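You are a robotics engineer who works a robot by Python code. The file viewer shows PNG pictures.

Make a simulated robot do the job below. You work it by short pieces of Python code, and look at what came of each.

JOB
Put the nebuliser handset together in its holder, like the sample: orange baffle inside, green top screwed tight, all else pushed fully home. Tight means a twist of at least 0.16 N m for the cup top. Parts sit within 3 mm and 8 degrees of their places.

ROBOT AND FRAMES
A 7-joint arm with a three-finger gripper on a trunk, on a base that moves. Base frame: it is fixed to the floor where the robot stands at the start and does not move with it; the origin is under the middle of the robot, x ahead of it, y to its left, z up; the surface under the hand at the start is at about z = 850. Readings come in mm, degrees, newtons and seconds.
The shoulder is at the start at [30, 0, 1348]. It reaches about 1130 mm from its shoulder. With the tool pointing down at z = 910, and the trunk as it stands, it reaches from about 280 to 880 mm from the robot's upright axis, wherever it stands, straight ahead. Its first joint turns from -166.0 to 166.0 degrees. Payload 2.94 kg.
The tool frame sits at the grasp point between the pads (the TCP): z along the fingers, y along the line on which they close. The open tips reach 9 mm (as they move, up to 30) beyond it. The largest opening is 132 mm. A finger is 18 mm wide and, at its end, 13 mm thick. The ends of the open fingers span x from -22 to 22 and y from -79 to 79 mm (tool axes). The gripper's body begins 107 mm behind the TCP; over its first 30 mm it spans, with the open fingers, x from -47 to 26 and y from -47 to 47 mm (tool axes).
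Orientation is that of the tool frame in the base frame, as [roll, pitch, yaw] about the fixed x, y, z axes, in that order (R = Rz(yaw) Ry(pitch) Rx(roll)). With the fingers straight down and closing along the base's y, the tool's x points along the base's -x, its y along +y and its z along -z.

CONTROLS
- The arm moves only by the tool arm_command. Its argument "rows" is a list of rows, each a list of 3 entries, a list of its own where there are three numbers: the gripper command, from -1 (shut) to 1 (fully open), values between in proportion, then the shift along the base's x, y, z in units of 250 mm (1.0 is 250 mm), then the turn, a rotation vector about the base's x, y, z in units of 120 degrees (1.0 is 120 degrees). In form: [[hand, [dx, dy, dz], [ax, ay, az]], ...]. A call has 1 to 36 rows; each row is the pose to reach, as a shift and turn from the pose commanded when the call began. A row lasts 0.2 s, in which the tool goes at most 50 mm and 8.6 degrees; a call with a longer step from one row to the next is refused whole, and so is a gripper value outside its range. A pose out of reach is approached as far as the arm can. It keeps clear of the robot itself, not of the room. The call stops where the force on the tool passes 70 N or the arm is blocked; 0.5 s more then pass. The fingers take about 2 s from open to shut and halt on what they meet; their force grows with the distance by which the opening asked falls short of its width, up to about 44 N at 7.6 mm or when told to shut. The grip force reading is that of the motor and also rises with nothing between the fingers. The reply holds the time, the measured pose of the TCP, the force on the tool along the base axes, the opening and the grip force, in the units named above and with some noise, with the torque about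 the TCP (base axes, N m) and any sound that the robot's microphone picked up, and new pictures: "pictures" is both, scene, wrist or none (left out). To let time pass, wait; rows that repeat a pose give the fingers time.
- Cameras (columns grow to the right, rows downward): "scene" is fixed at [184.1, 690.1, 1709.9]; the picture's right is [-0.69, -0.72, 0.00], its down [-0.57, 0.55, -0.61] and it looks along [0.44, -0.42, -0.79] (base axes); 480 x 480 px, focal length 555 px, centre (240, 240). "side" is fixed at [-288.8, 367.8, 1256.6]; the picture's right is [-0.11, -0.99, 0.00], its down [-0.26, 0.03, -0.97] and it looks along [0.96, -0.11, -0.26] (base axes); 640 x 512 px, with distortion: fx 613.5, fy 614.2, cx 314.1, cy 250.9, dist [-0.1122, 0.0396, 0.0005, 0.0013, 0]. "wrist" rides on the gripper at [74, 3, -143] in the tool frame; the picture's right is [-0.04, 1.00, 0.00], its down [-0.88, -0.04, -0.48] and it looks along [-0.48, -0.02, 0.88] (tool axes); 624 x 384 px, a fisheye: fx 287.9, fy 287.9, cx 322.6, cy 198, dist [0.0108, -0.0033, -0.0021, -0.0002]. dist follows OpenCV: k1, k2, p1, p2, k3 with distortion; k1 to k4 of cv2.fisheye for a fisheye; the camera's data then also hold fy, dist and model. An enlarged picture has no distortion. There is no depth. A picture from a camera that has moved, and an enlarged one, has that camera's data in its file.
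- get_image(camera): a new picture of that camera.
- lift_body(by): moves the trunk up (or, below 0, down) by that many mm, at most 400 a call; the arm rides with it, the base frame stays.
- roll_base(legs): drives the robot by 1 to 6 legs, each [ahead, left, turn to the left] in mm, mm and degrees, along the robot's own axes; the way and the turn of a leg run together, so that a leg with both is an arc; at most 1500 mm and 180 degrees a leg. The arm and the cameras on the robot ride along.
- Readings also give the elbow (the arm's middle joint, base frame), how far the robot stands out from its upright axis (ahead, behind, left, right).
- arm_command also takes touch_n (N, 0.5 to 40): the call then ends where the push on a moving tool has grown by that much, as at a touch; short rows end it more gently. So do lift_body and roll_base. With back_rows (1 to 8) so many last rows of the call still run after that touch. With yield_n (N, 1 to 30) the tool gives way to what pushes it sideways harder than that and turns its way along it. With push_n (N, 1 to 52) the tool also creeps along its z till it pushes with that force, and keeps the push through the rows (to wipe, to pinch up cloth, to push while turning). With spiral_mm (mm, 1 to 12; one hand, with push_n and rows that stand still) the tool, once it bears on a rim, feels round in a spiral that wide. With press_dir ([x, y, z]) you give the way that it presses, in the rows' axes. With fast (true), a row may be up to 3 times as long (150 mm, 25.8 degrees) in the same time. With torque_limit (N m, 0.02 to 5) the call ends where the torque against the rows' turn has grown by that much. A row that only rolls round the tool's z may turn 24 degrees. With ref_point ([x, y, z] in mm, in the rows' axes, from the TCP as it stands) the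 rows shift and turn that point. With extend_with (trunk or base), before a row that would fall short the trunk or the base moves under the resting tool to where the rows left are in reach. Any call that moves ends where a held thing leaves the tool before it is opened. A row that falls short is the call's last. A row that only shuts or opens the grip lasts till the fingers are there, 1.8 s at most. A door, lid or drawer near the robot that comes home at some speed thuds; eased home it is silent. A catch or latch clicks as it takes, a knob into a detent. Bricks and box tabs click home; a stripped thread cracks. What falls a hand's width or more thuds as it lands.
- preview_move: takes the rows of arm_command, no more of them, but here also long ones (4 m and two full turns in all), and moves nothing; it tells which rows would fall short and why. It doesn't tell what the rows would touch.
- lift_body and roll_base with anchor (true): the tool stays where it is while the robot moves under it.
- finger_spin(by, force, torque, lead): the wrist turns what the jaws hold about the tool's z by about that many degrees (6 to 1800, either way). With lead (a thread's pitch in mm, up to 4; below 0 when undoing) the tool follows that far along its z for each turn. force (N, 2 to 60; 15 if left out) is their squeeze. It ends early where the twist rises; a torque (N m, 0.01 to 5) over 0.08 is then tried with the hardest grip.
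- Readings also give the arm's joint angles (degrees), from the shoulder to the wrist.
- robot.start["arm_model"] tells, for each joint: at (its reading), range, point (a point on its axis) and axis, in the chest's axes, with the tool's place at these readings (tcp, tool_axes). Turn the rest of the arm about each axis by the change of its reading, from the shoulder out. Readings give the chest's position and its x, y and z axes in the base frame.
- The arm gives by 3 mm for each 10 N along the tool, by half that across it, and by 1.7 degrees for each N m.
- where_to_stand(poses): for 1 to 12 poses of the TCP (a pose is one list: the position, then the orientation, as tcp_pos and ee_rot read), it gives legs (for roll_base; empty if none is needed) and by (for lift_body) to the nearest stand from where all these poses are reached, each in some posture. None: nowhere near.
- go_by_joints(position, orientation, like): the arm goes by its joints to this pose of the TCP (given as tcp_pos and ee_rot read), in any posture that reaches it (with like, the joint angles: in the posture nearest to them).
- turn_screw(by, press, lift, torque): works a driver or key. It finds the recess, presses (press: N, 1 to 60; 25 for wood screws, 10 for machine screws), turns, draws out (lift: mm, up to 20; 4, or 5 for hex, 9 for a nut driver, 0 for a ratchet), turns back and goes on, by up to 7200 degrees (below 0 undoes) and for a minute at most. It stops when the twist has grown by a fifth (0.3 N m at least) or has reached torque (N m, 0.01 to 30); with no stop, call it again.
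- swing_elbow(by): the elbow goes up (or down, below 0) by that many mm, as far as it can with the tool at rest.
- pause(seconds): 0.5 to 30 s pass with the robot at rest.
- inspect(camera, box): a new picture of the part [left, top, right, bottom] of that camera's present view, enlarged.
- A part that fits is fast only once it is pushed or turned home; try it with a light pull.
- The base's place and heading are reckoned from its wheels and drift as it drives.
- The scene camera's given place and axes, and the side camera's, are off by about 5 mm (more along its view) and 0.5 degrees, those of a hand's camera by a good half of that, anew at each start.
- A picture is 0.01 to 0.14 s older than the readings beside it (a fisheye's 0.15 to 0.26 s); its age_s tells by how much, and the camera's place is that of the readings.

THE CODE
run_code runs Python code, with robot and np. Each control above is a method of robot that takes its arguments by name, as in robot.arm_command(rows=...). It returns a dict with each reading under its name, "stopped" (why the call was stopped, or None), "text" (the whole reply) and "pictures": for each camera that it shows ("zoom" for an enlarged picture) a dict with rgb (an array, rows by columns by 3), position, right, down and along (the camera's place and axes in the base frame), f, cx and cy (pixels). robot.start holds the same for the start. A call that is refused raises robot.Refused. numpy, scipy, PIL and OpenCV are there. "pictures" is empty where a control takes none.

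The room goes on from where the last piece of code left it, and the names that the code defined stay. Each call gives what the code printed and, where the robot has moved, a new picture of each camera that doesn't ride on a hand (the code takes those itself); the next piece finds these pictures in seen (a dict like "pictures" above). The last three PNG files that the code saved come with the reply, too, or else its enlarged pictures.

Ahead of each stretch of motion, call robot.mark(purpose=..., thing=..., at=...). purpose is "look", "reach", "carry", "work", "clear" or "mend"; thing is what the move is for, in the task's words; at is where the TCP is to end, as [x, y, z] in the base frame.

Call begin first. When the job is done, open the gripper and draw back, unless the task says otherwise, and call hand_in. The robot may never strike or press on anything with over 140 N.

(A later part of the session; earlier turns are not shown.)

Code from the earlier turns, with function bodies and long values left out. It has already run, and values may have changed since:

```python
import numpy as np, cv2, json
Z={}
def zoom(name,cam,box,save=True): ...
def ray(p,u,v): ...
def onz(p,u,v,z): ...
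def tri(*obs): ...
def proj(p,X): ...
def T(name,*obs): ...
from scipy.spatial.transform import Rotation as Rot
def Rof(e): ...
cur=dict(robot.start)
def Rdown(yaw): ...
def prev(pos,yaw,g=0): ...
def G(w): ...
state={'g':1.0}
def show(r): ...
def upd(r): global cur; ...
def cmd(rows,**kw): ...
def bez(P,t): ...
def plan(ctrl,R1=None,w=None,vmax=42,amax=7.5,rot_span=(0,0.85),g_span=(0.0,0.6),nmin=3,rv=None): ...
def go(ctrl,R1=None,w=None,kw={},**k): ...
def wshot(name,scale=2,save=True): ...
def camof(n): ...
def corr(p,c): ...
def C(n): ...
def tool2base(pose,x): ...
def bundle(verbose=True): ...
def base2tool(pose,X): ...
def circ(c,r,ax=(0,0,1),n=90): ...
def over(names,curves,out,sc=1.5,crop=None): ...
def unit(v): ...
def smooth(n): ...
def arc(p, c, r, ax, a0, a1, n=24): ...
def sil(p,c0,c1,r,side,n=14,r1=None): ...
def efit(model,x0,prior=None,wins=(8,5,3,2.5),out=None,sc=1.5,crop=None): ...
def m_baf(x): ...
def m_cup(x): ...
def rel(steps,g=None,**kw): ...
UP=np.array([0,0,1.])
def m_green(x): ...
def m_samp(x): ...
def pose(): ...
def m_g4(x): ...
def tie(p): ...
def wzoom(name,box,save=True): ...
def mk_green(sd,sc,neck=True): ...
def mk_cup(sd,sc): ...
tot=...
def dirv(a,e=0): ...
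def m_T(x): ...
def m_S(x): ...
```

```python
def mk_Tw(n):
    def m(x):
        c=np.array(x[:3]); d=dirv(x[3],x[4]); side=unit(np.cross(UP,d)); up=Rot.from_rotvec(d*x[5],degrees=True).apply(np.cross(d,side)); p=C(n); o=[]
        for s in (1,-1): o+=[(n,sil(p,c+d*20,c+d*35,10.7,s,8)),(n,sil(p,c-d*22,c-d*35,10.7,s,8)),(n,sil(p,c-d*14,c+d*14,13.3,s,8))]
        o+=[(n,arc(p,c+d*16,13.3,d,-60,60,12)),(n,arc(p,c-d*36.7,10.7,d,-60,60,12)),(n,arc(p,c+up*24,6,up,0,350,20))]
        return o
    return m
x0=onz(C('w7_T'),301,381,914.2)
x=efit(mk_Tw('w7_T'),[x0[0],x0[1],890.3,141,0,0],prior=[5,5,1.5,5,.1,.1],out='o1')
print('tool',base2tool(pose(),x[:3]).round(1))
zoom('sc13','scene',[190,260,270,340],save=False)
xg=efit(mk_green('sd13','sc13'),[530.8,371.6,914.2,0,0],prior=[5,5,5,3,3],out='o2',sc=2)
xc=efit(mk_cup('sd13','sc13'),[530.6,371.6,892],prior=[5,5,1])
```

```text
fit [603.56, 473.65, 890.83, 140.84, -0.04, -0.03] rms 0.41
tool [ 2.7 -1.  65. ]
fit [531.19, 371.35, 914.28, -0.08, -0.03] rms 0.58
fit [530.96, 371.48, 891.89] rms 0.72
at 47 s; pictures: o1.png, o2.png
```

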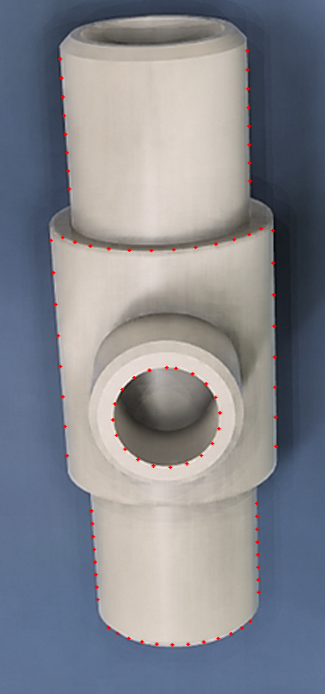

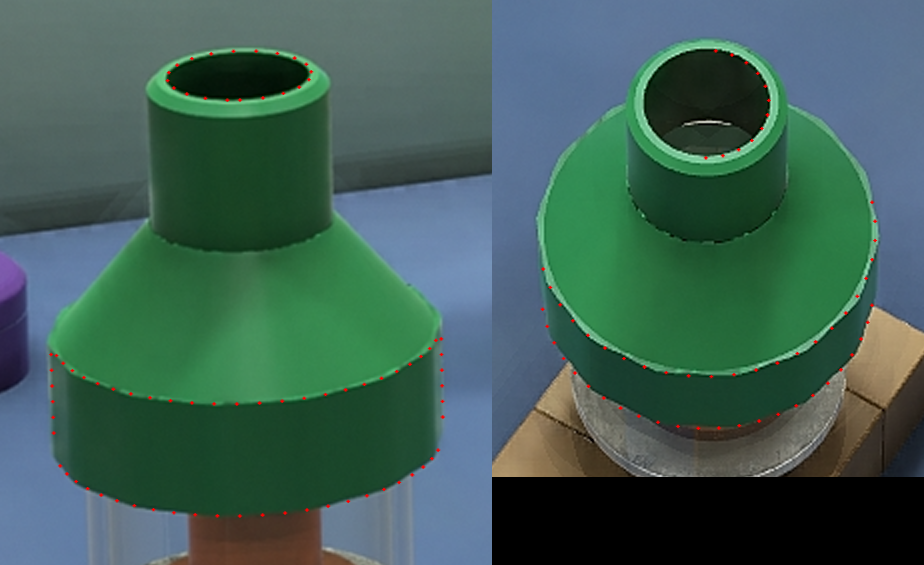

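```python
r=go([[603.7,473.6,935],[603.7,473.6,908.5]],Rdown(140.9),w=37,vmax=14)
r=cmd([[G(17),[0,0,0],[0,0,0]]])
wzoom('w8_T',[252,105,392,245])
zgrip=cur['tcp_pos'][2]-860.6
print('bottom below tcp',zgrip)
if 23<cur['opening']<28:
    robot.mark(purpose='carry',thing='white T-piece',at=[531,371.6,944.2+zgrip])
    p0=cur['tcp_pos']
    r=go([[p0[0],p0[1],1040],[590,455,1050],[531,371.6,1065],[531,371.6,965+zgrip]],Rdown(104),vmax=28,rot_span=(0.15,0.9))
    zoom('sd14','side',[197,262,303,347]); zoom('sc14','scene',[190,245,270,325])
```

```text
t 48.6 pos [601.6, 473.7, 907.9] rot [179.8, 0.0, 141.2] F [0.1, -0.7, 0.6] Tq [0.02, -0.02, -0.02] open 36.3 gf 0.2 stopped None
    joint angles: [-39.5, 59.6, 21.3, 55.9, 0.3, 42.7, 78.2] | joints allow a turn about the tool's z of: [90.0, -250.0]
t 49.7 pos [601.4, 473.4, 907.6] rot [-180.0, -0.1, 141.2] F [0.4, 0.9, 0.3] Tq [-0.03, -0.02, -0.01] open 25.7 gf 35.6 stopped None
    mean force: [0.21, 0.24, 0.34] | joint angles: [-39.5, 59.6, 21.3, 55.9, 0.2, 42.8, 78.2] | joints allow a turn about the tool's z of: [90.0, -250.0]
bottom below tcp 47.0
t 52.6 pos [533.1, 371.9, 1013.2] rot [179.9, 0.0, 103.9] F [-0.1, -0.4, 0.0] Tq [0.0, 0.0, -0.01] open 25.7 gf 35.4 stopped None
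    joint angles: [-36.5, 33.5, 29.9, 80.9, 0.0, 35.4, 112.6] | joints allow a turn about the tool's z of: [60.0, -280.0]
at 53 s; pictures: scene, side, w8_T.png, sd14.png, sc14.png
```

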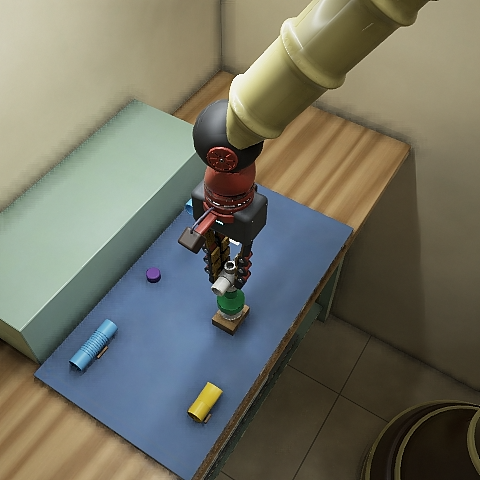

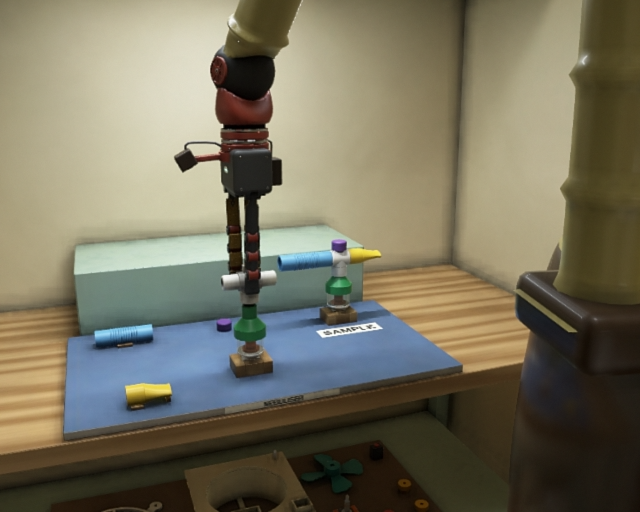

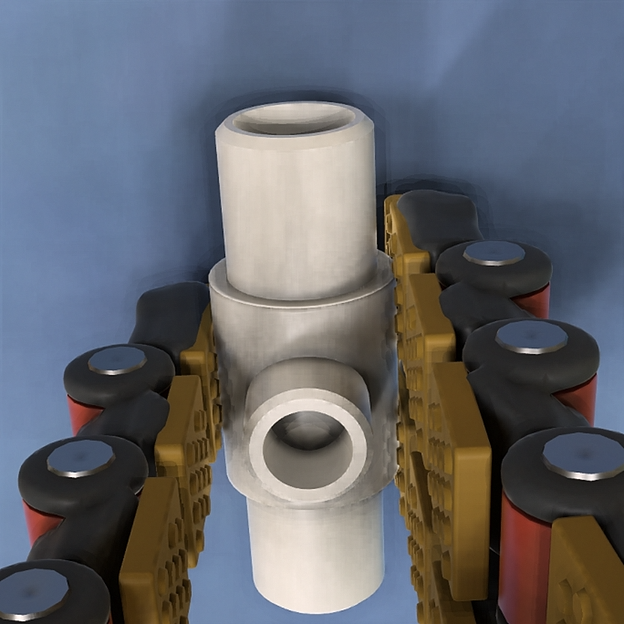

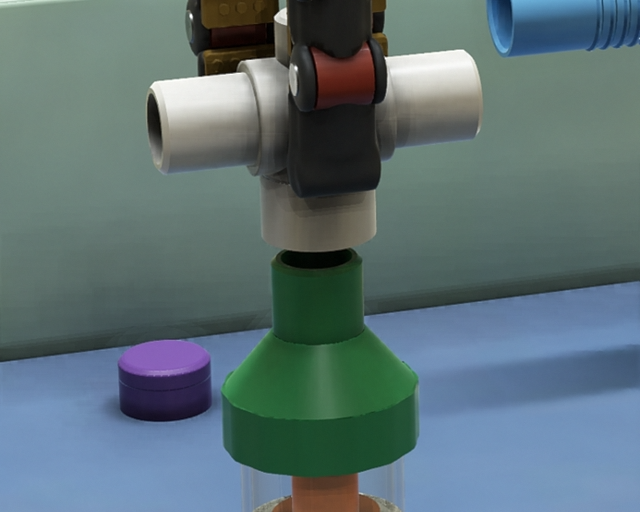

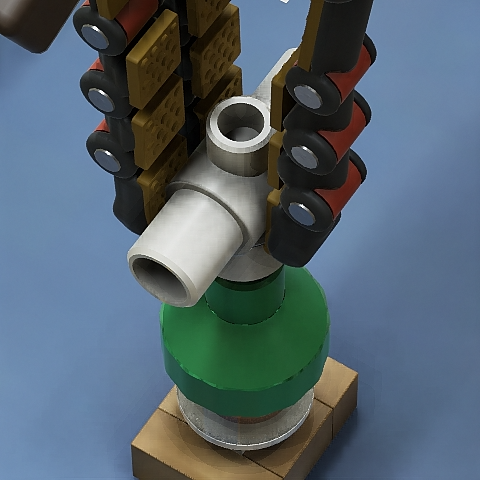

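```python
def Tframe(x):
    c=np.array(x[:3]); d=dirv(x[3],x[4]); side=unit(np.cross(UP,d)); up=Rot.from_rotvec(d*x[5],degrees=True).apply(np.cross(d,side)); return c,d,up
def mk_Tf(sd,sc,free=False):
    def m(x):
        c,d,up=Tframe(x); o=[]
        n=sd;p=C(n)
        for s in (1,-1): o+=[(n,sil(p,c+d*21,c+d*35,10.7,s,8)),(n,sil(p,c-d*22,c-d*35,10.7,s,8)),(n,sil(p,c-up*28,c-up*20,13.3,s,6))]
        o+=[(n,arc(p,c-up*30,13.3,up,-70,70,16)),(n,arc(p,c+d*38,8.3,d,0,350,16)),(n,arc(p,c-d*36.8,10.7,d,-60,60,10))]
        n=sc;p=C(n)
        for s in (1,-1): o+=[(n,sil(p,c+d*23,c+d*35,10.7,s,8))]
        o+=[(n,arc(p,c+d*38,8.3,d,0,350,16)),(n,arc(p,c+up*24,6,up,0,350,16)),(n,arc(p,c-up*30,13.3,up,-15,50,10))]
        return o
    return m
x=efit(mk_Tf('sd14','sc14'),[532.5,371.3,996,104,0,0],prior=[5,5,5,5,4,4],wins=(10,6,4,3,2.5),out='o1',sc=2)
c,d,up=Tframe(x); print('socket mouth',(c-30*up).round(2),'up',up.round(3))
wzoom('w9_T',[252,105,392,245],save=False)
xw=efit(mk_Tw('w9_T'),[533,371.9,996,104,0,0],prior=[5,5,1.5,5,3,3],wins=(10,6,4,3,2.5),out='o2')
print('tool',base2tool(pose(),xw[:3]).round(1))
```

```text
fit [532.68, 370.55, 995.73, 104.26, 0.02, -0.0] rms 0.68
socket mouth [532.67 370.56 965.73] up [ 0. -0.  1.]
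fit [533.19, 371.65, 995.96, 104.0, -0.03, -0.03] rms 0.51
tool [-0.3 -0.  17.2]
at 53 s; pictures: o1.png, o2.png
```

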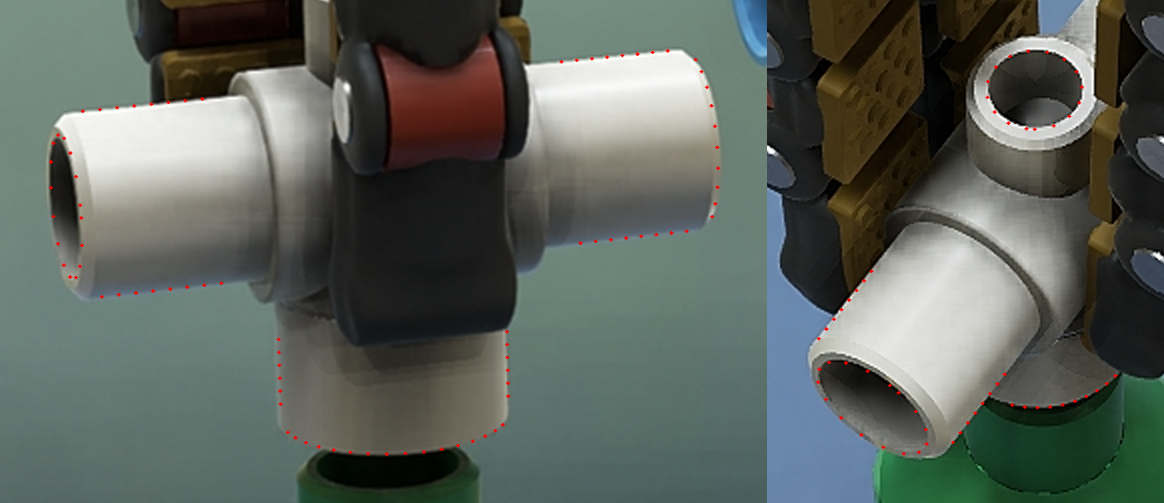

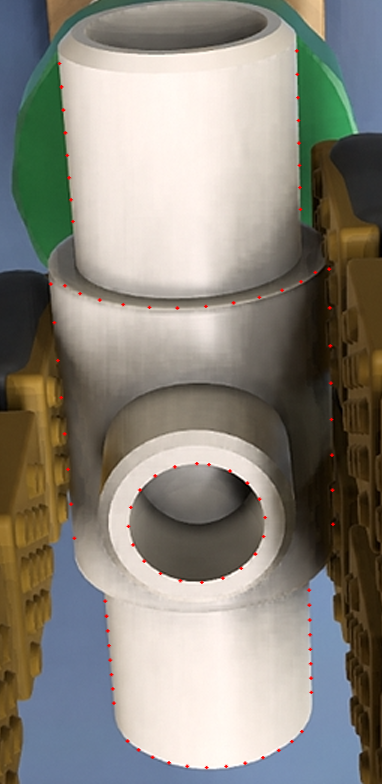

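```python
r=rel([[-1.0,0.9,-1.5]]+[[-1.2,0.9,-z] for z in (3.5,5.5,8,11,14,17,19.5,21.5,23.5)],touch_n=9)
zoom('sd15','side',[197,272,303,357]); zoom('sc15','scene',[190,250,270,330],save=False)
x=efit(mk_Tf('sd15','sc15'),[531.1,371.4,995.7-(1013.2-cur['tcp_pos'][2]),104,0,0],prior=[5,5,5,5,4,4],wins=(10,6,4,3,2.5),out='o1',sc=2)
```

```text
t 55.2 pos [531.5, 374.2, 994.8] rot [179.8, 0.1, 103.9] F [0.6, -0.6, 1.4] Tq [-0.05, -0.07, -0.01] open 25.7 gf 35.2 stopped stopped in row 10: the force on the tool changed by as much as was asked; the commanded pose now lies on the row's line, as far along as the tool got
    joint angles: [-36.8, 35.0, 30.5, 80.1, -0.3, 33.9, 113.1] | joints allow a turn about the tool's z of: [60.0, -280.0] | stopped in row 10: the force on the tool changed by as much as was asked; the commanded pose now lies on the row's line, as far along as the tool got
fit [531.21, 372.91, 978.37, 104.39, 0.06, -0.27] rms 0.7
at 55 s; pictures: scene, side, sd15.png, o1.png
```

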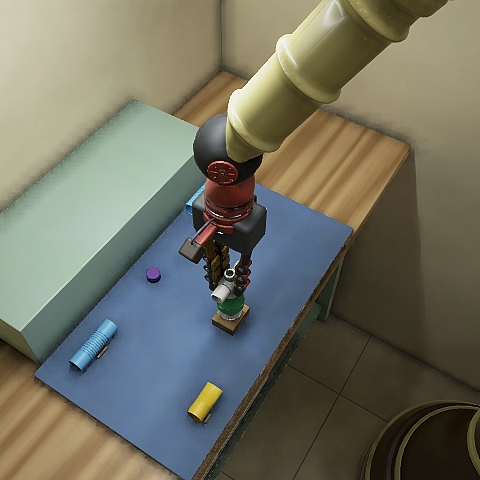

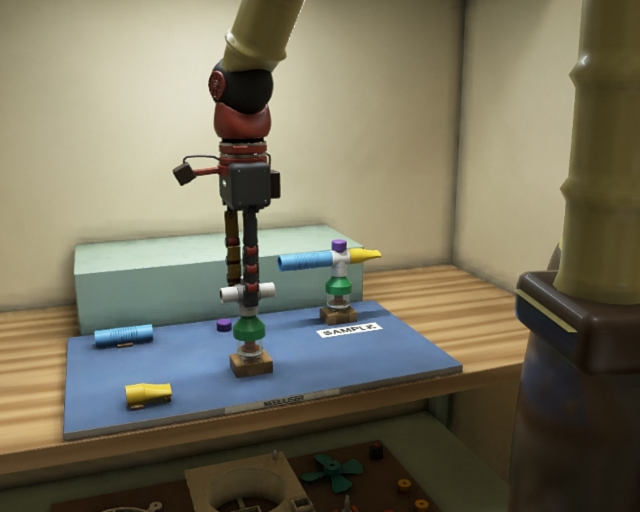

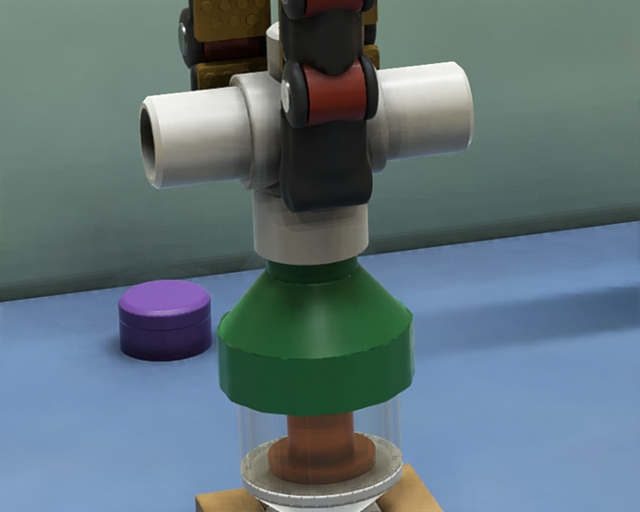

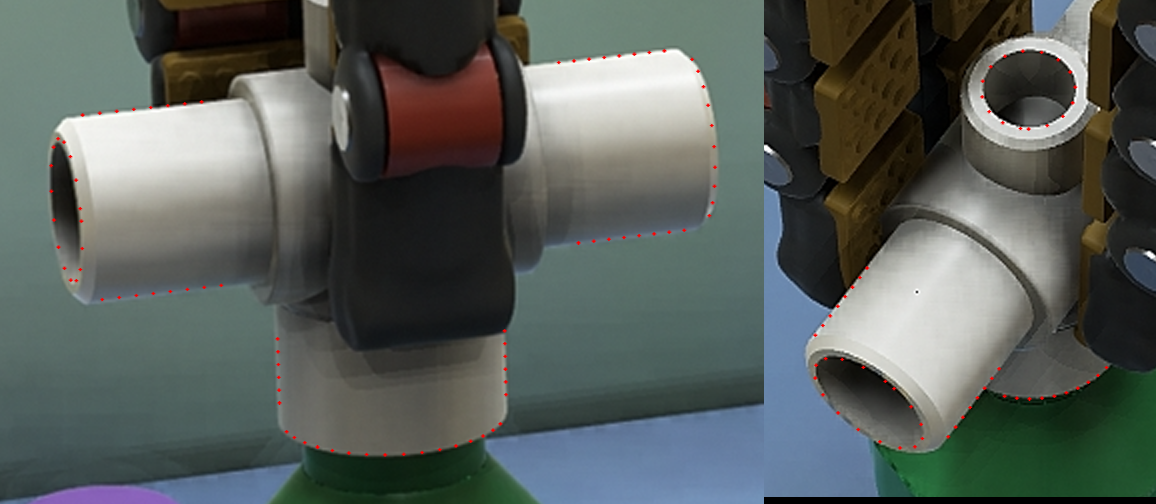

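```python
robot.mark(purpose='work',thing='white T-piece',at=[531.1,371.6,990.8])
r=rel([[0,-0.7,-z] for z in (2.5,5,7.5,10,12,13,13,13)])
zoom('sd16','side',[197,272,303,357]); zoom('sc16','scene',[190,250,270,330],save=False)
x=efit(mk_Tf('sd16','sc16'),[531.1,371.8,974.5,104,0,0],prior=[5,5,5,5,4,4],wins=(10,6,4,3,2.5),out='o1',sc=2)
```

```text
t 56.8 pos [532.4, 373.1, 992.2] rot [179.9, 0.0, 103.9] F [-2.0, -0.9, 17.9] Tq [-0.07, 0.16, 0.02] open 25.7 gf 35.2 stopped None
    mean force: [-1.56, -1.21, 17.51] | joint angles: [-36.6, 36.0, 30.4, 79.3, 0.1, 34.1, 112.6] | joints allow a turn about the tool's z of: [60.0, -280.0] | heard: snap
fit [532.03, 372.02, 973.88, 104.45, 0.21, -0.06] rms 0.73
at 57 s; pictures: scene, side, sd16.png, o1.png
```

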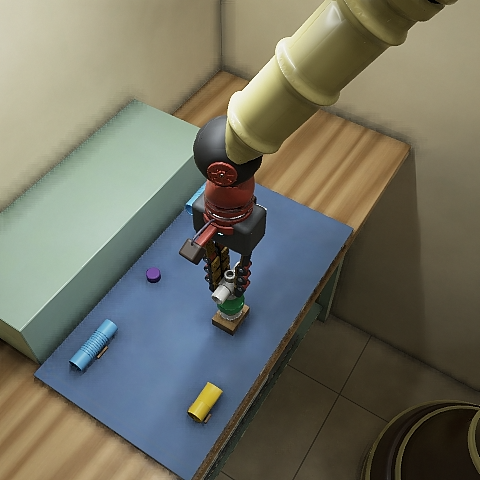

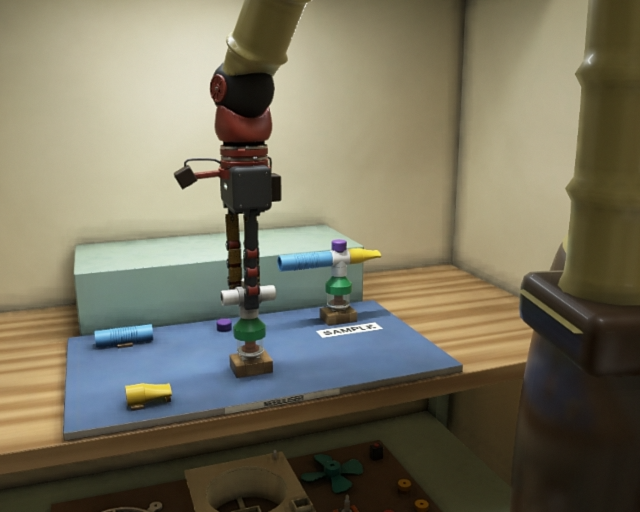

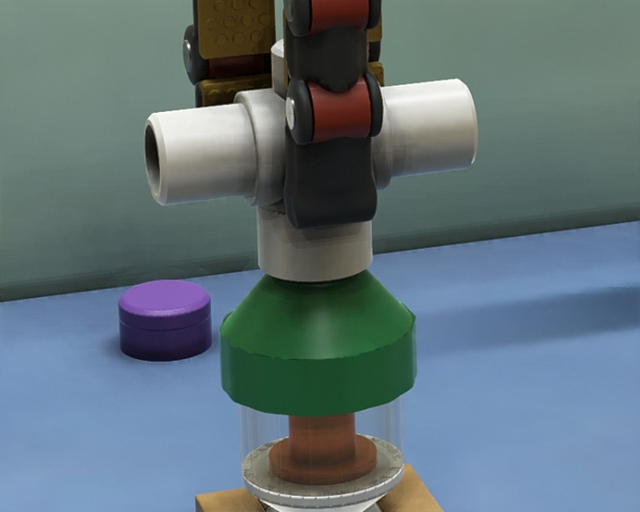

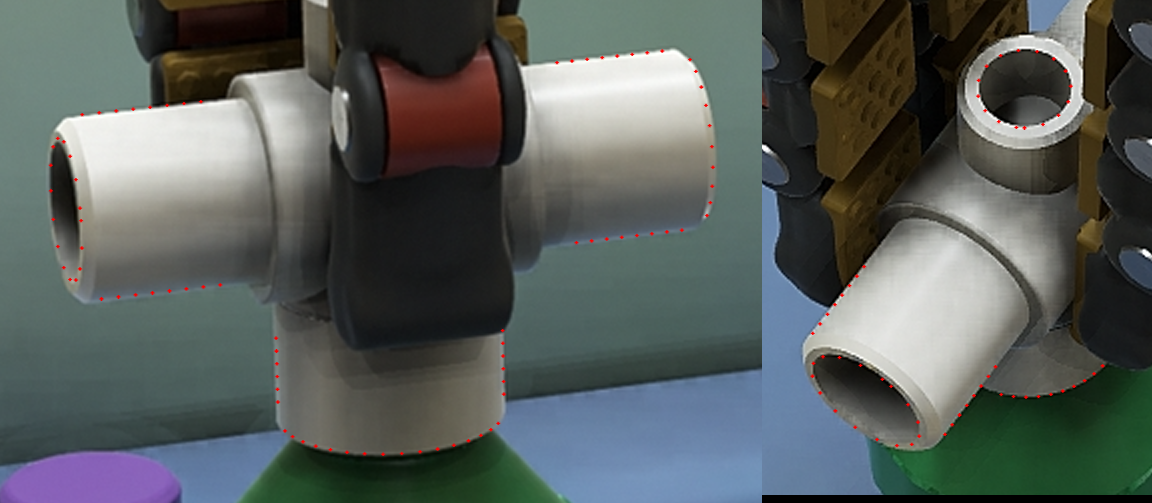

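```python
r=rel([[-0.5,-0.2,z] for z in (3.5,7,9.5,10.5,10.5)])
zoom('sd17','side',[197,282,303,367]); zoom('sc17','scene',[190,250,270,330],save=False)
x=efit(mk_Tf('sd17','sc17'),[531.1,371.8,976,104,0,0],prior=[5,5,5,5,4,4],wins=(10,6,4,3,2.5))
xg=efit(mk_green('sd17','sc17',False),[531,371.6,x[2]-59.8,0,0],prior=[5,5,5,1,1],wins=(10,6,4,3),out='o1')
```

```text
t 57.9 pos [529.1, 370.8, 993.0] rot [179.8, -0.1, 103.9] F [0.3, 0.5, -1.6] Tq [0.05, -0.1, 0.03] open 25.7 gf 35.2 stopped None
    joint angles: [-36.6, 34.8, 30.8, 80.5, 0.0, 33.3, 112.7] | joints allow a turn about the tool's z of: [60.0, -280.0]
fit [529.95, 370.26, 975.74, 104.43, 0.19, -0.26] rms 0.75
fit [530.4, 370.79, 915.8, -0.24, -0.65] rms 0.97
at 58 s; pictures: scene, side, sd17.png, o1.png
```

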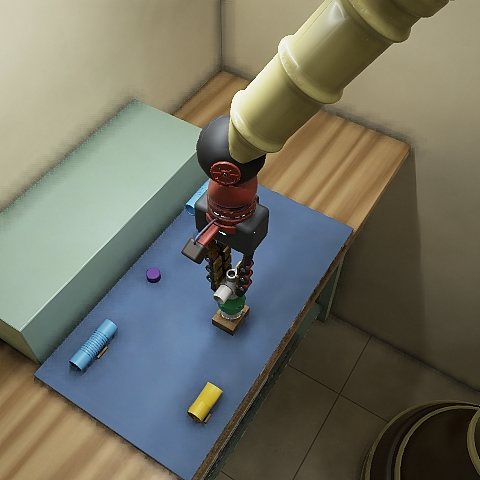

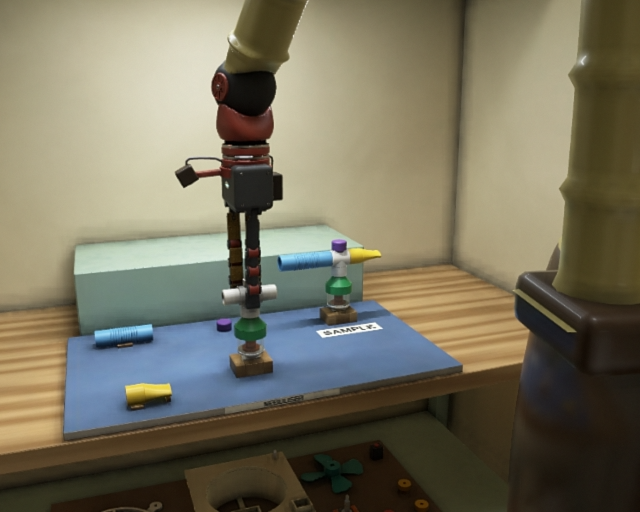

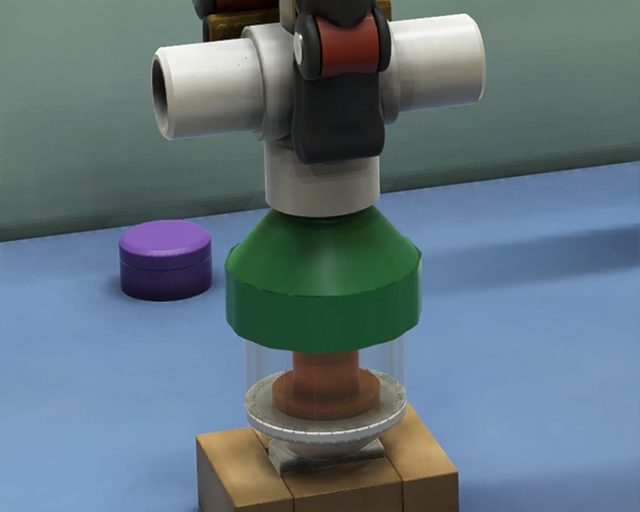

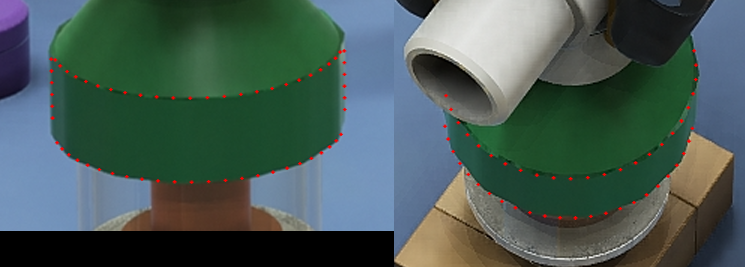

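```python
robot.mark(purpose='clear',thing='white T-piece',at=[531,371.5,1035])
g0=state['g']; s=[0.5/250,0.5/250,-3.2/250]
r=cmd([[g0,s,[0,0,0]],[g0,s,[0,0,0]],[G(42),s,[0,0,0]]])
robot.mark(purpose='reach',thing='purple cap',at=[690.3,415.5,893.5])
r=go([[531,371.5,1095],[620,395,1060],[689.5,415.5,1050],[689.5,415.5,925]],Rdown(104),w=42,vmax=30)
wzoom('w10_p',[262,95,382,215])
zoom('sd18','side',[197,272,303,357]); zoom('sc18','scene',[190,250,270,330])
```

```text
t 59.0 pos [529.6, 372.6, 990.5] rot [-179.8, 0.1, 103.8] F [0.4, -0.5, -0.3] Tq [0.03, 0.01, 0.04] open 41.8 gf 0.0 stopped None
    mean force: [0.07, 0.19, 0.37] | joint angles: [-36.6, 35.4, 30.6, 80.0, 0.0, 33.7, 112.8] | joints allow a turn about the tool's z of: [60.0, -280.0]
t 62.0 pos [689.5, 417.1, 924.0] rot [-179.8, 0.1, 103.8] F [-0.4, 0.4, 0.9] Tq [0.04, -0.02, 0.03] open 41.8 gf 0.0 stopped None
    joint angles: [-32.3, 64.5, 17.4, 48.2, 0.0, 49.6, 108.4] | joints allow a turn about the tool's z of: [60.0, -280.0]
at 62 s; pictures: scene, side, w10_p.png, sd18.png, sc18.png
```

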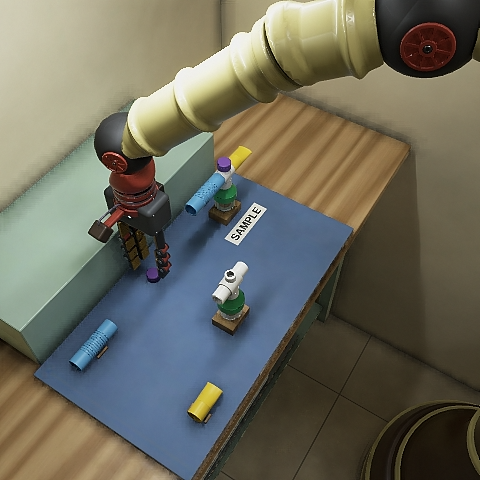

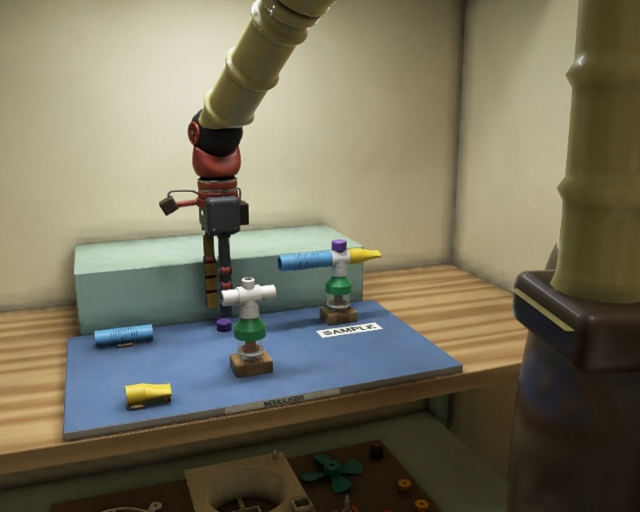

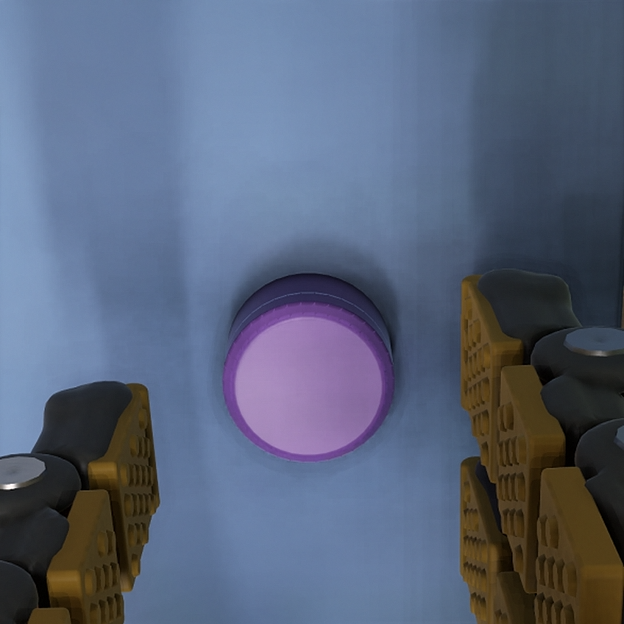

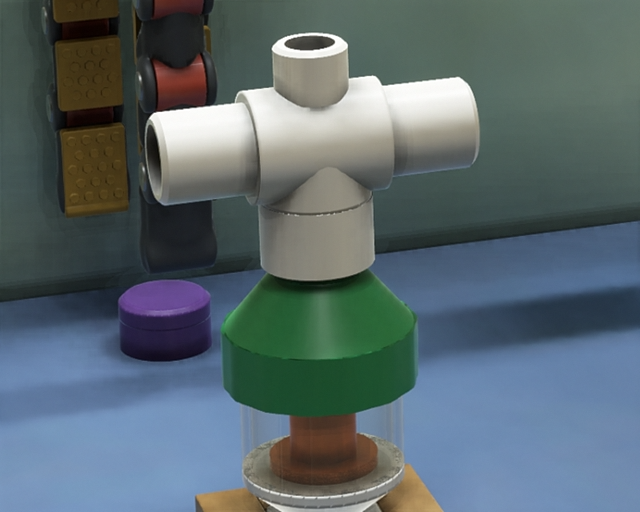

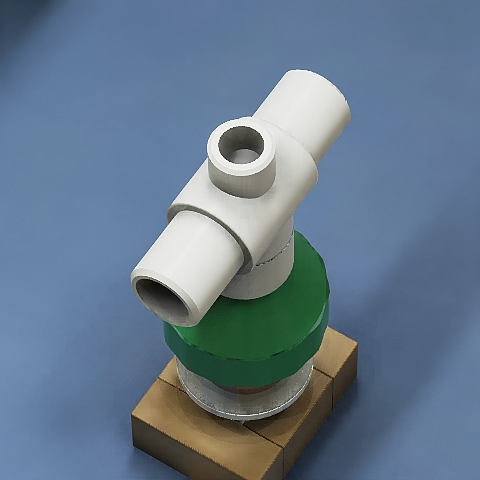

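```python
xT=efit(mk_Tf('sd18','sc18'),[531.1,371.4,974,104,0,0],prior=[5,5,5,5,4,4],wins=(6,4,3,2.5),out='o1',sc=2)
def mk_pw(n):
    def m(x):
        t=np.array(x[:3]); p=C(n)
        return [(n,arc(p,t,x[3],UP,0,350,30)),(n,arc(p,t-x[4]*UP,13,UP,-60,60,16)),(n,arc(p,t-1.5*UP,13,UP,90,270,16))]
    return m
x0=onz(C('w10_p'),308.5,386.5,875)
x=efit(mk_pw('w10_p'),[x0[0],x0[1],875,11.2,14.5],prior=[5,5,1,1,1],out='o2')
print('tool',base2tool(pose(),x[:3]).round(1))
```

```text
fit [531.44, 371.56, 974.17, 104.47, -0.01, 0.22] rms 0.73
fit [689.75, 415.84, 872.33, 11.04, 14.64] rms 0.4
tool [-1.2  0.1 51.7]
at 62 s; pictures: o1.png, o2.png
```

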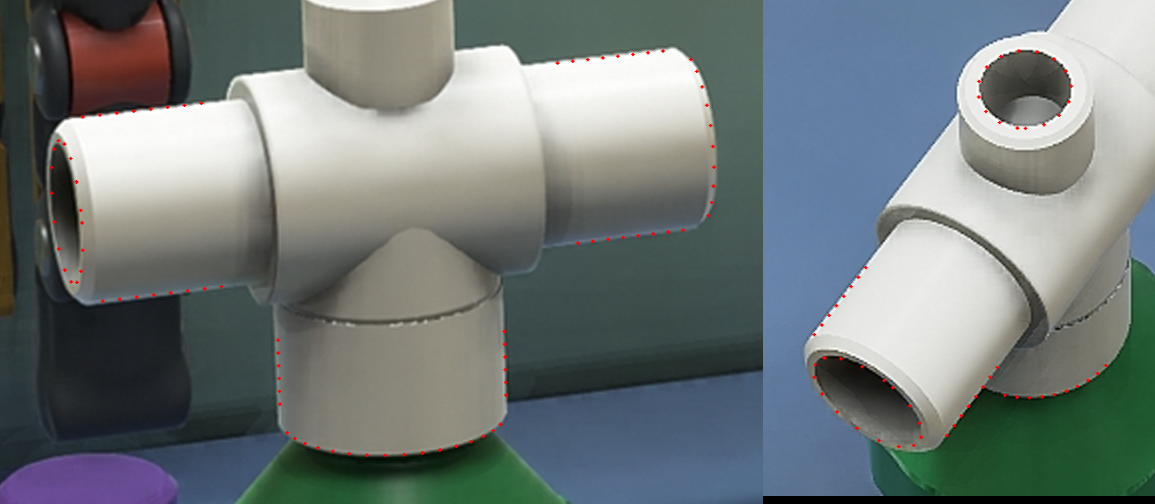

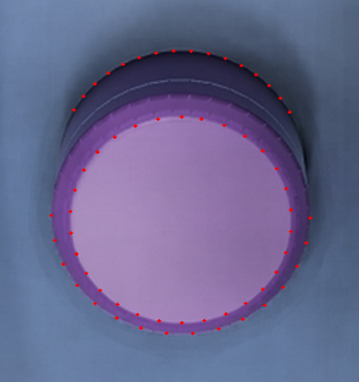

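```python
print(x0.round(1))
r=go([[690,415.4,908],[690,415.4,894]],Rdown(104),w=36,vmax=12)
r=cmd([[G(16),[0,0,0],[0,0,0]]])
wzoom('w11_p',[262,115,382,235])
zgrip=cur['tcp_pos'][2]-860.3
print('bottom below tcp',zgrip)
if 22<cur['opening']<27:
    robot.mark(purpose='carry',thing='purple cap',at=[531.4,371.6,989+zgrip])
    p0=cur['tcp_pos']
    r=go([[p0[0]-3,p0[1],1050],[620,395,1080],[531.4,371.6,1085],[531.4,371.6,1003+zgrip]],Rdown(104),vmax=30)
    zoom('sd19','side',[197,250,303,335]); zoom('sc19','scene',[190,235,270,315])
```

```text
[689.5 417.1 875. ]
t 63.4 pos [691.8, 414.1, 894.4] rot [180.0, -0.1, 103.9] F [-1.0, 0.1, 0.9] Tq [-0.03, -0.02, 0.02] open 35.9 gf 0.0 stopped None
    joint angles: [-32.0, 67.6, 17.4, 46.3, 0.1, 48.1, 108.1] | joints allow a turn about the tool's z of: [60.0, -280.0]
t 64.5 pos [691.7, 413.7, 894.0] rot [179.5, -0.3, 103.9] F [-0.3, -0.6, 0.7] Tq [0.01, 0.02, 0.0] open 25.2 gf 37.3 stopped None
    mean force: [-0.04, 0.17, 0.26] | joint angles: [-32.0, 67.2, 17.7, 46.7, 0.2, 47.4, 108.0] | joints allow a turn about the tool's z of: [60.0, -280.0]
bottom below tcp 33.700000000000045
t 67.5 pos [532.2, 370.9, 1037.9] rot [-179.8, 0.5, 104.1] F [0.4, -0.5, 1.2] Tq [0.04, 0.01, -0.01] open 25.2 gf 37.2 stopped None
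    joint angles: [-36.5, 31.0, 30.0, 81.1, -0.5, 37.8, 112.8] | joints allow a turn about the tool's z of: [60.0, -280.0]
at 68 s; pictures: scene, side, w11_p.png, sd19.png, sc19.png
```

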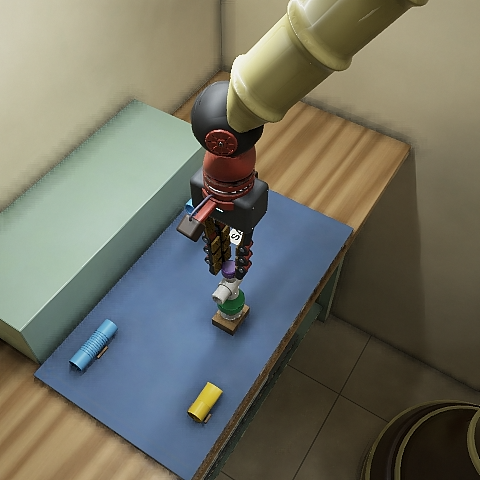

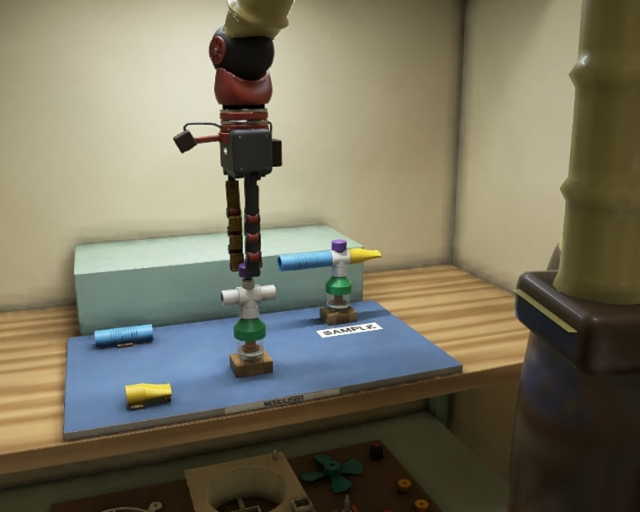

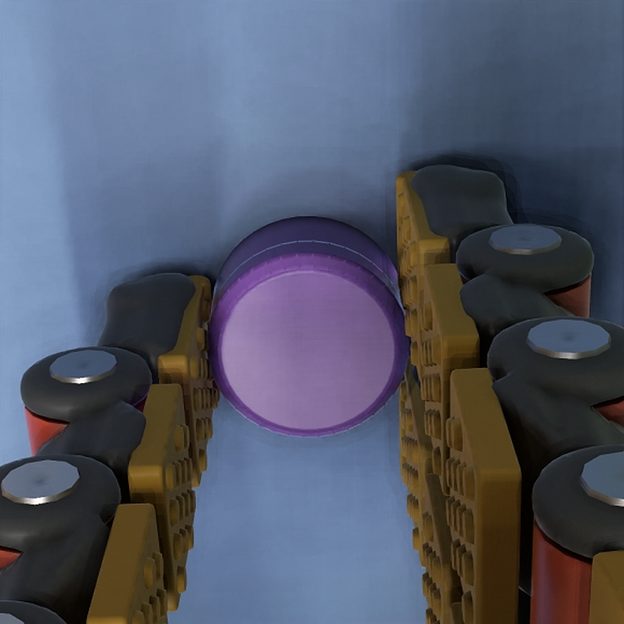

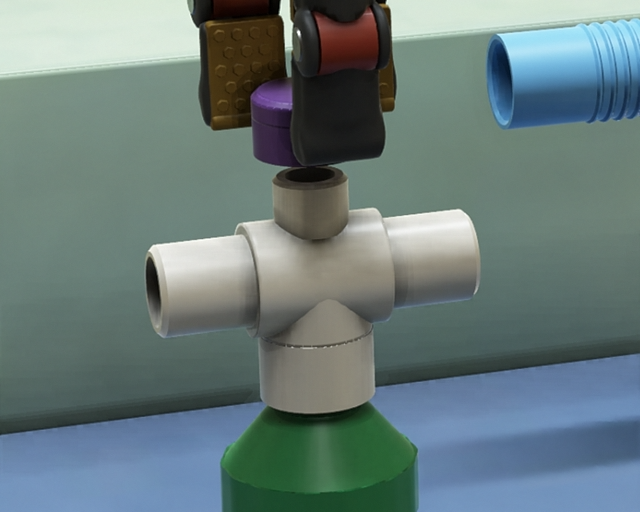

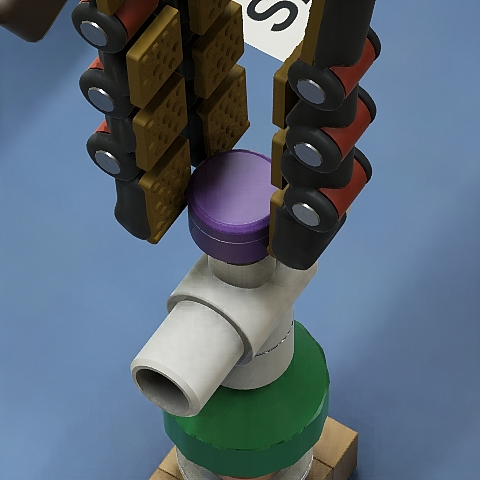

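```python
def mk_pf(sd,sc):
    def m(x):
        b=np.array(x[:3]); o=[]; R=x[3]
        p=C(sd); o+=[(sd,arc(p,b,R,UP,-80,-20,10)),(sd,sil(p,b+2*UP,b+12*UP,R,-1,8)),(sd,arc(p,b+14.5*UP,R-1.7,UP,-160,-110,6))]
        p=C(sc); o+=[(sc,arc(p,b,R,UP,-80,35,16)),(sc,arc(p,b+14.5*UP,R-1.7,UP,-220,35,24))]
        return o
    return m
x=efit(mk_pf('sd19','sc19'),[531.8,371.6,1003.5,12.8],prior=[5,5,5,.2],wins=(8,5,3,2.5),out='o1',sc=3)
wzoom('w12_p',[252,85,392,225])
xw=efit(mk_Tw('w12_p'),[531.4,371.6,974.2,104.4,0,0],prior=[5,5,.5,1,.1,.1],wins=(3,),)
p=C('w12_p'); print(proj(p,[xT[0],xT[1],974.2]+38*dirv(104.4)))
print('cap in tool',base2tool((Z['w11_p']['tcp'],Z['w11_p']['rot']),onz(C('w11_p'),308.5,351,874.8)).round(1))
```

```text
fit [532.84, 371.52, 1003.84, 13.48] rms 1.24
fit [531.01, 371.88, 974.01, 104.58, 0.11, 0.07] rms 1.02
[[294.05924674 131.64806365]]
cap in tool [ 2.6  0.3 19.2]
at 68 s; pictures: o1.png, w12_p.png
```

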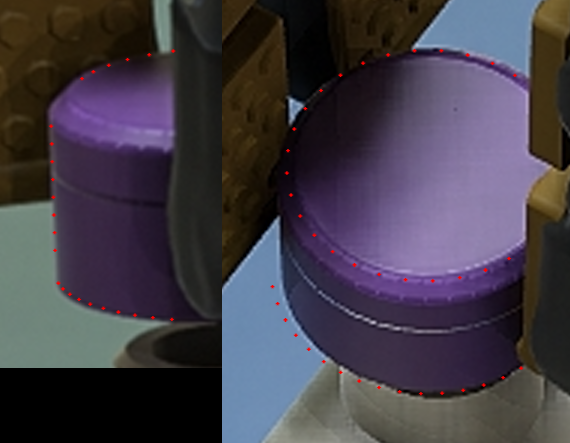

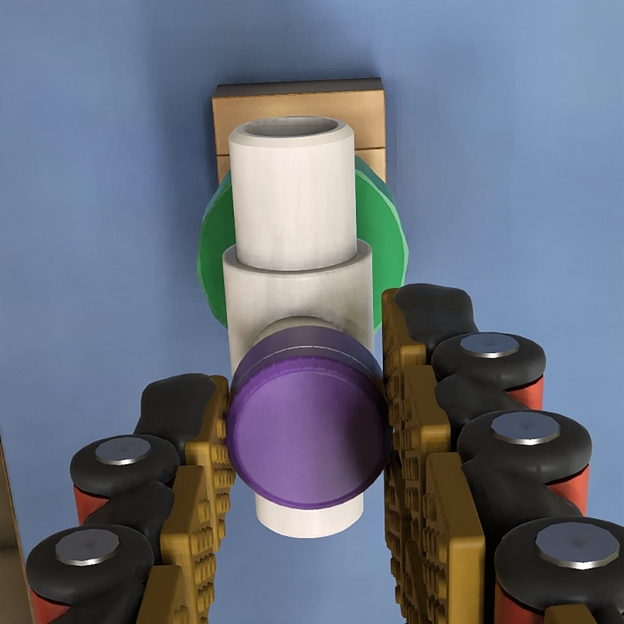

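```python
def m_p0(x):
    b=np.array(x[:3]); o=[]
    for n in ('sd_T','sc_T'):
        p=C(n); o+=[(n,arc(p,b,x[3],UP,-80,80,16)),(n,arc(p,b+x[5]*UP,x[3],UP,-70,70,16)),(n,arc(p,b+(x[4]-1.3)*UP,x[3],UP,85,100,3)),(n,arc(p,b+(x[4]-1.3)*UP,x[3],UP,-100,-85,3))]
    p=C('sc_T'); o+=[('sc_T',arc(p,b+x[4]*UP,x[6],UP,-90,90,16))]
    return o
xp=efit(m_p0,[690.3,415.5,860.2,12.9,14.6,9,11.1],prior=[3,3,3,1,1,1,1],wins=(4,3,2),out='o2',sc=3)
def mk_pf(sd,sc):
    def m(x):
        b=np.array(x[:3]); o=[]; R=xp[3]
        p=C(sd); o+=[(sd,arc(p,b,R,UP,-80,-20,10)),(sd,sil(p,b+2*UP,b+12*UP,R,-1,8)),(sd,arc(p,b+xp[5]*UP,R,UP,-75,-20,8))]
        p=C(sc); o+=[(sc,arc(p,b,R,UP,-80,35,16)),(sc,arc(p,b+xp[5]*UP,R,UP,-70,35,12)),(sc,arc(p,b+xp[4]*UP,xp[6],UP,-60,35,12))]
        return o
    return m
x=efit(mk_pf('sd19','sc19'),[531.8,372.3,1003.8],prior=[5,5,5],wins=(4,3,2.5),out='o1',sc=3)
t=onz(C('w12_p'),307.5,437,x[2]+xp[4]); print('wrist: cap top',t.round(1),'T',xw[:3].round(1))
```

```text
fit [690.52, 415.54, 860.3, 13.01, 14.39, 8.98, 11.57] rms 0.43
fit [532.37, 371.63, 1003.64] rms 0.94
wrist: cap top [ 531.6  373.1 1018. ] T [531.  371.9 974. ]
at 68 s; pictures: o2.png, o1.png
```

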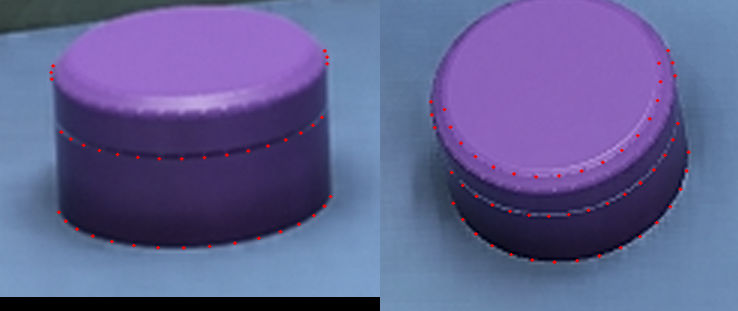

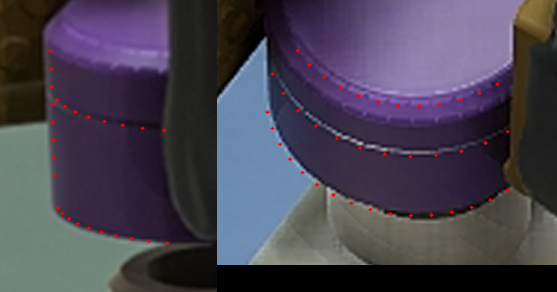

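```python
r=rel([[-0.4,-0.4,-z] for z in (2,4,6,8,10,12,14,16,18)],touch_n=8)
zoom('sd20','side',[197,250,303,335]); zoom('sc20','scene',[190,235,270,315],save=False)
x=efit(mk_pf('sd20','sc20'),[531.4,371.6,1003.7-(1037.5-cur['tcp_pos'][2])],prior=[5,5,5],wins=(8,5,3,2.5),out='o1',sc=3)
```

```text
t 70.1 pos [531.0, 372.6, 1024.5] rot [-179.8, 0.6, 104.1] F [0.6, 0.0, 1.4] Tq [-0.01, 0.0, 0.01] open 25.2 gf 37.4 stopped stopped in row 9: the force on the tool changed by as much as was asked; the commanded pose now lies on the row's line, as far along as the tool got
    joint angles: [-36.6, 32.2, 30.4, 80.5, -0.5, 36.9, 112.9] | joints allow a turn about the tool's z of: [60.0, -280.0] | stopped in row 9: the force on the tool changed by as much as was asked; the commanded pose now lies on the row's line, as far along as the tool got
fit [532.08, 372.6, 990.05] rms 1.04
at 70 s; pictures: scene, side, sd20.png, o1.png
```

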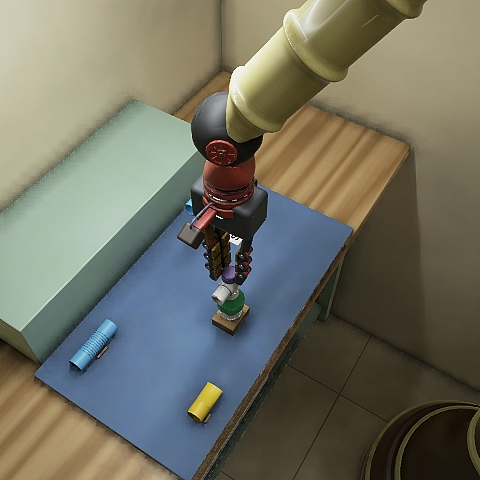

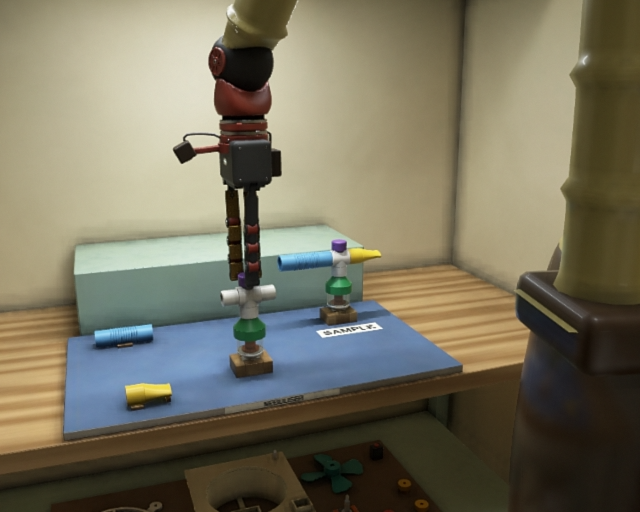

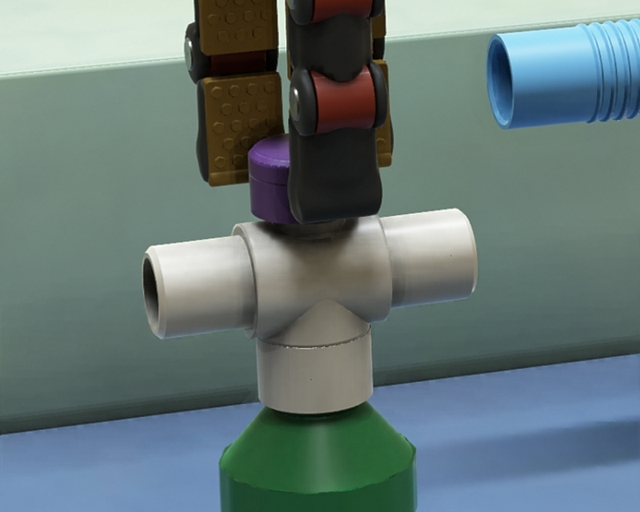

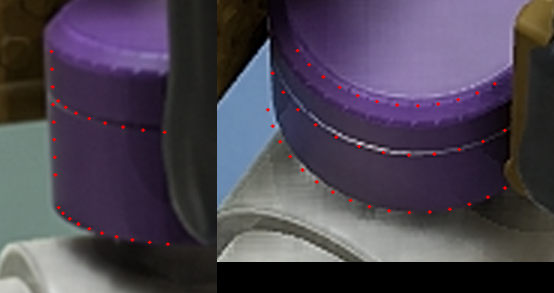

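```python
robot.mark(purpose='work',thing='purple cap',at=[531.3,371.8,1023.3])
r=rel([[0,-0.3,-z] for z in (2.5,5,7.5,9.5,9.5,9.5)])
zoom('sd21','side',[197,250,303,335]); zoom('sc21','scene',[190,235,270,315],save=False)
x=efit(mk_pf('sd21','sc21'),[531.8,372,989.2],prior=[5,5,5],wins=(5,3,2.5))
```

```text
t 71.4 pos [531.8, 371.9, 1022.8] rot [-180.0, 0.3, 104.2] F [-1.8, -1.1, 17.8] Tq [-0.01, 0.11, 0.01] open 25.2 gf 37.3 stopped None
    mean force: [-0.9, -1.52, 18.45] | joint angles: [-36.6, 32.8, 30.4, 79.9, -0.4, 36.8, 112.8] | joints allow a turn about the tool's z of: [60.0, -280.0] | heard: snap
fit [532.83, 373.08, 988.27] rms 0.89
at 71 s; pictures: scene, side, sd21.png
```

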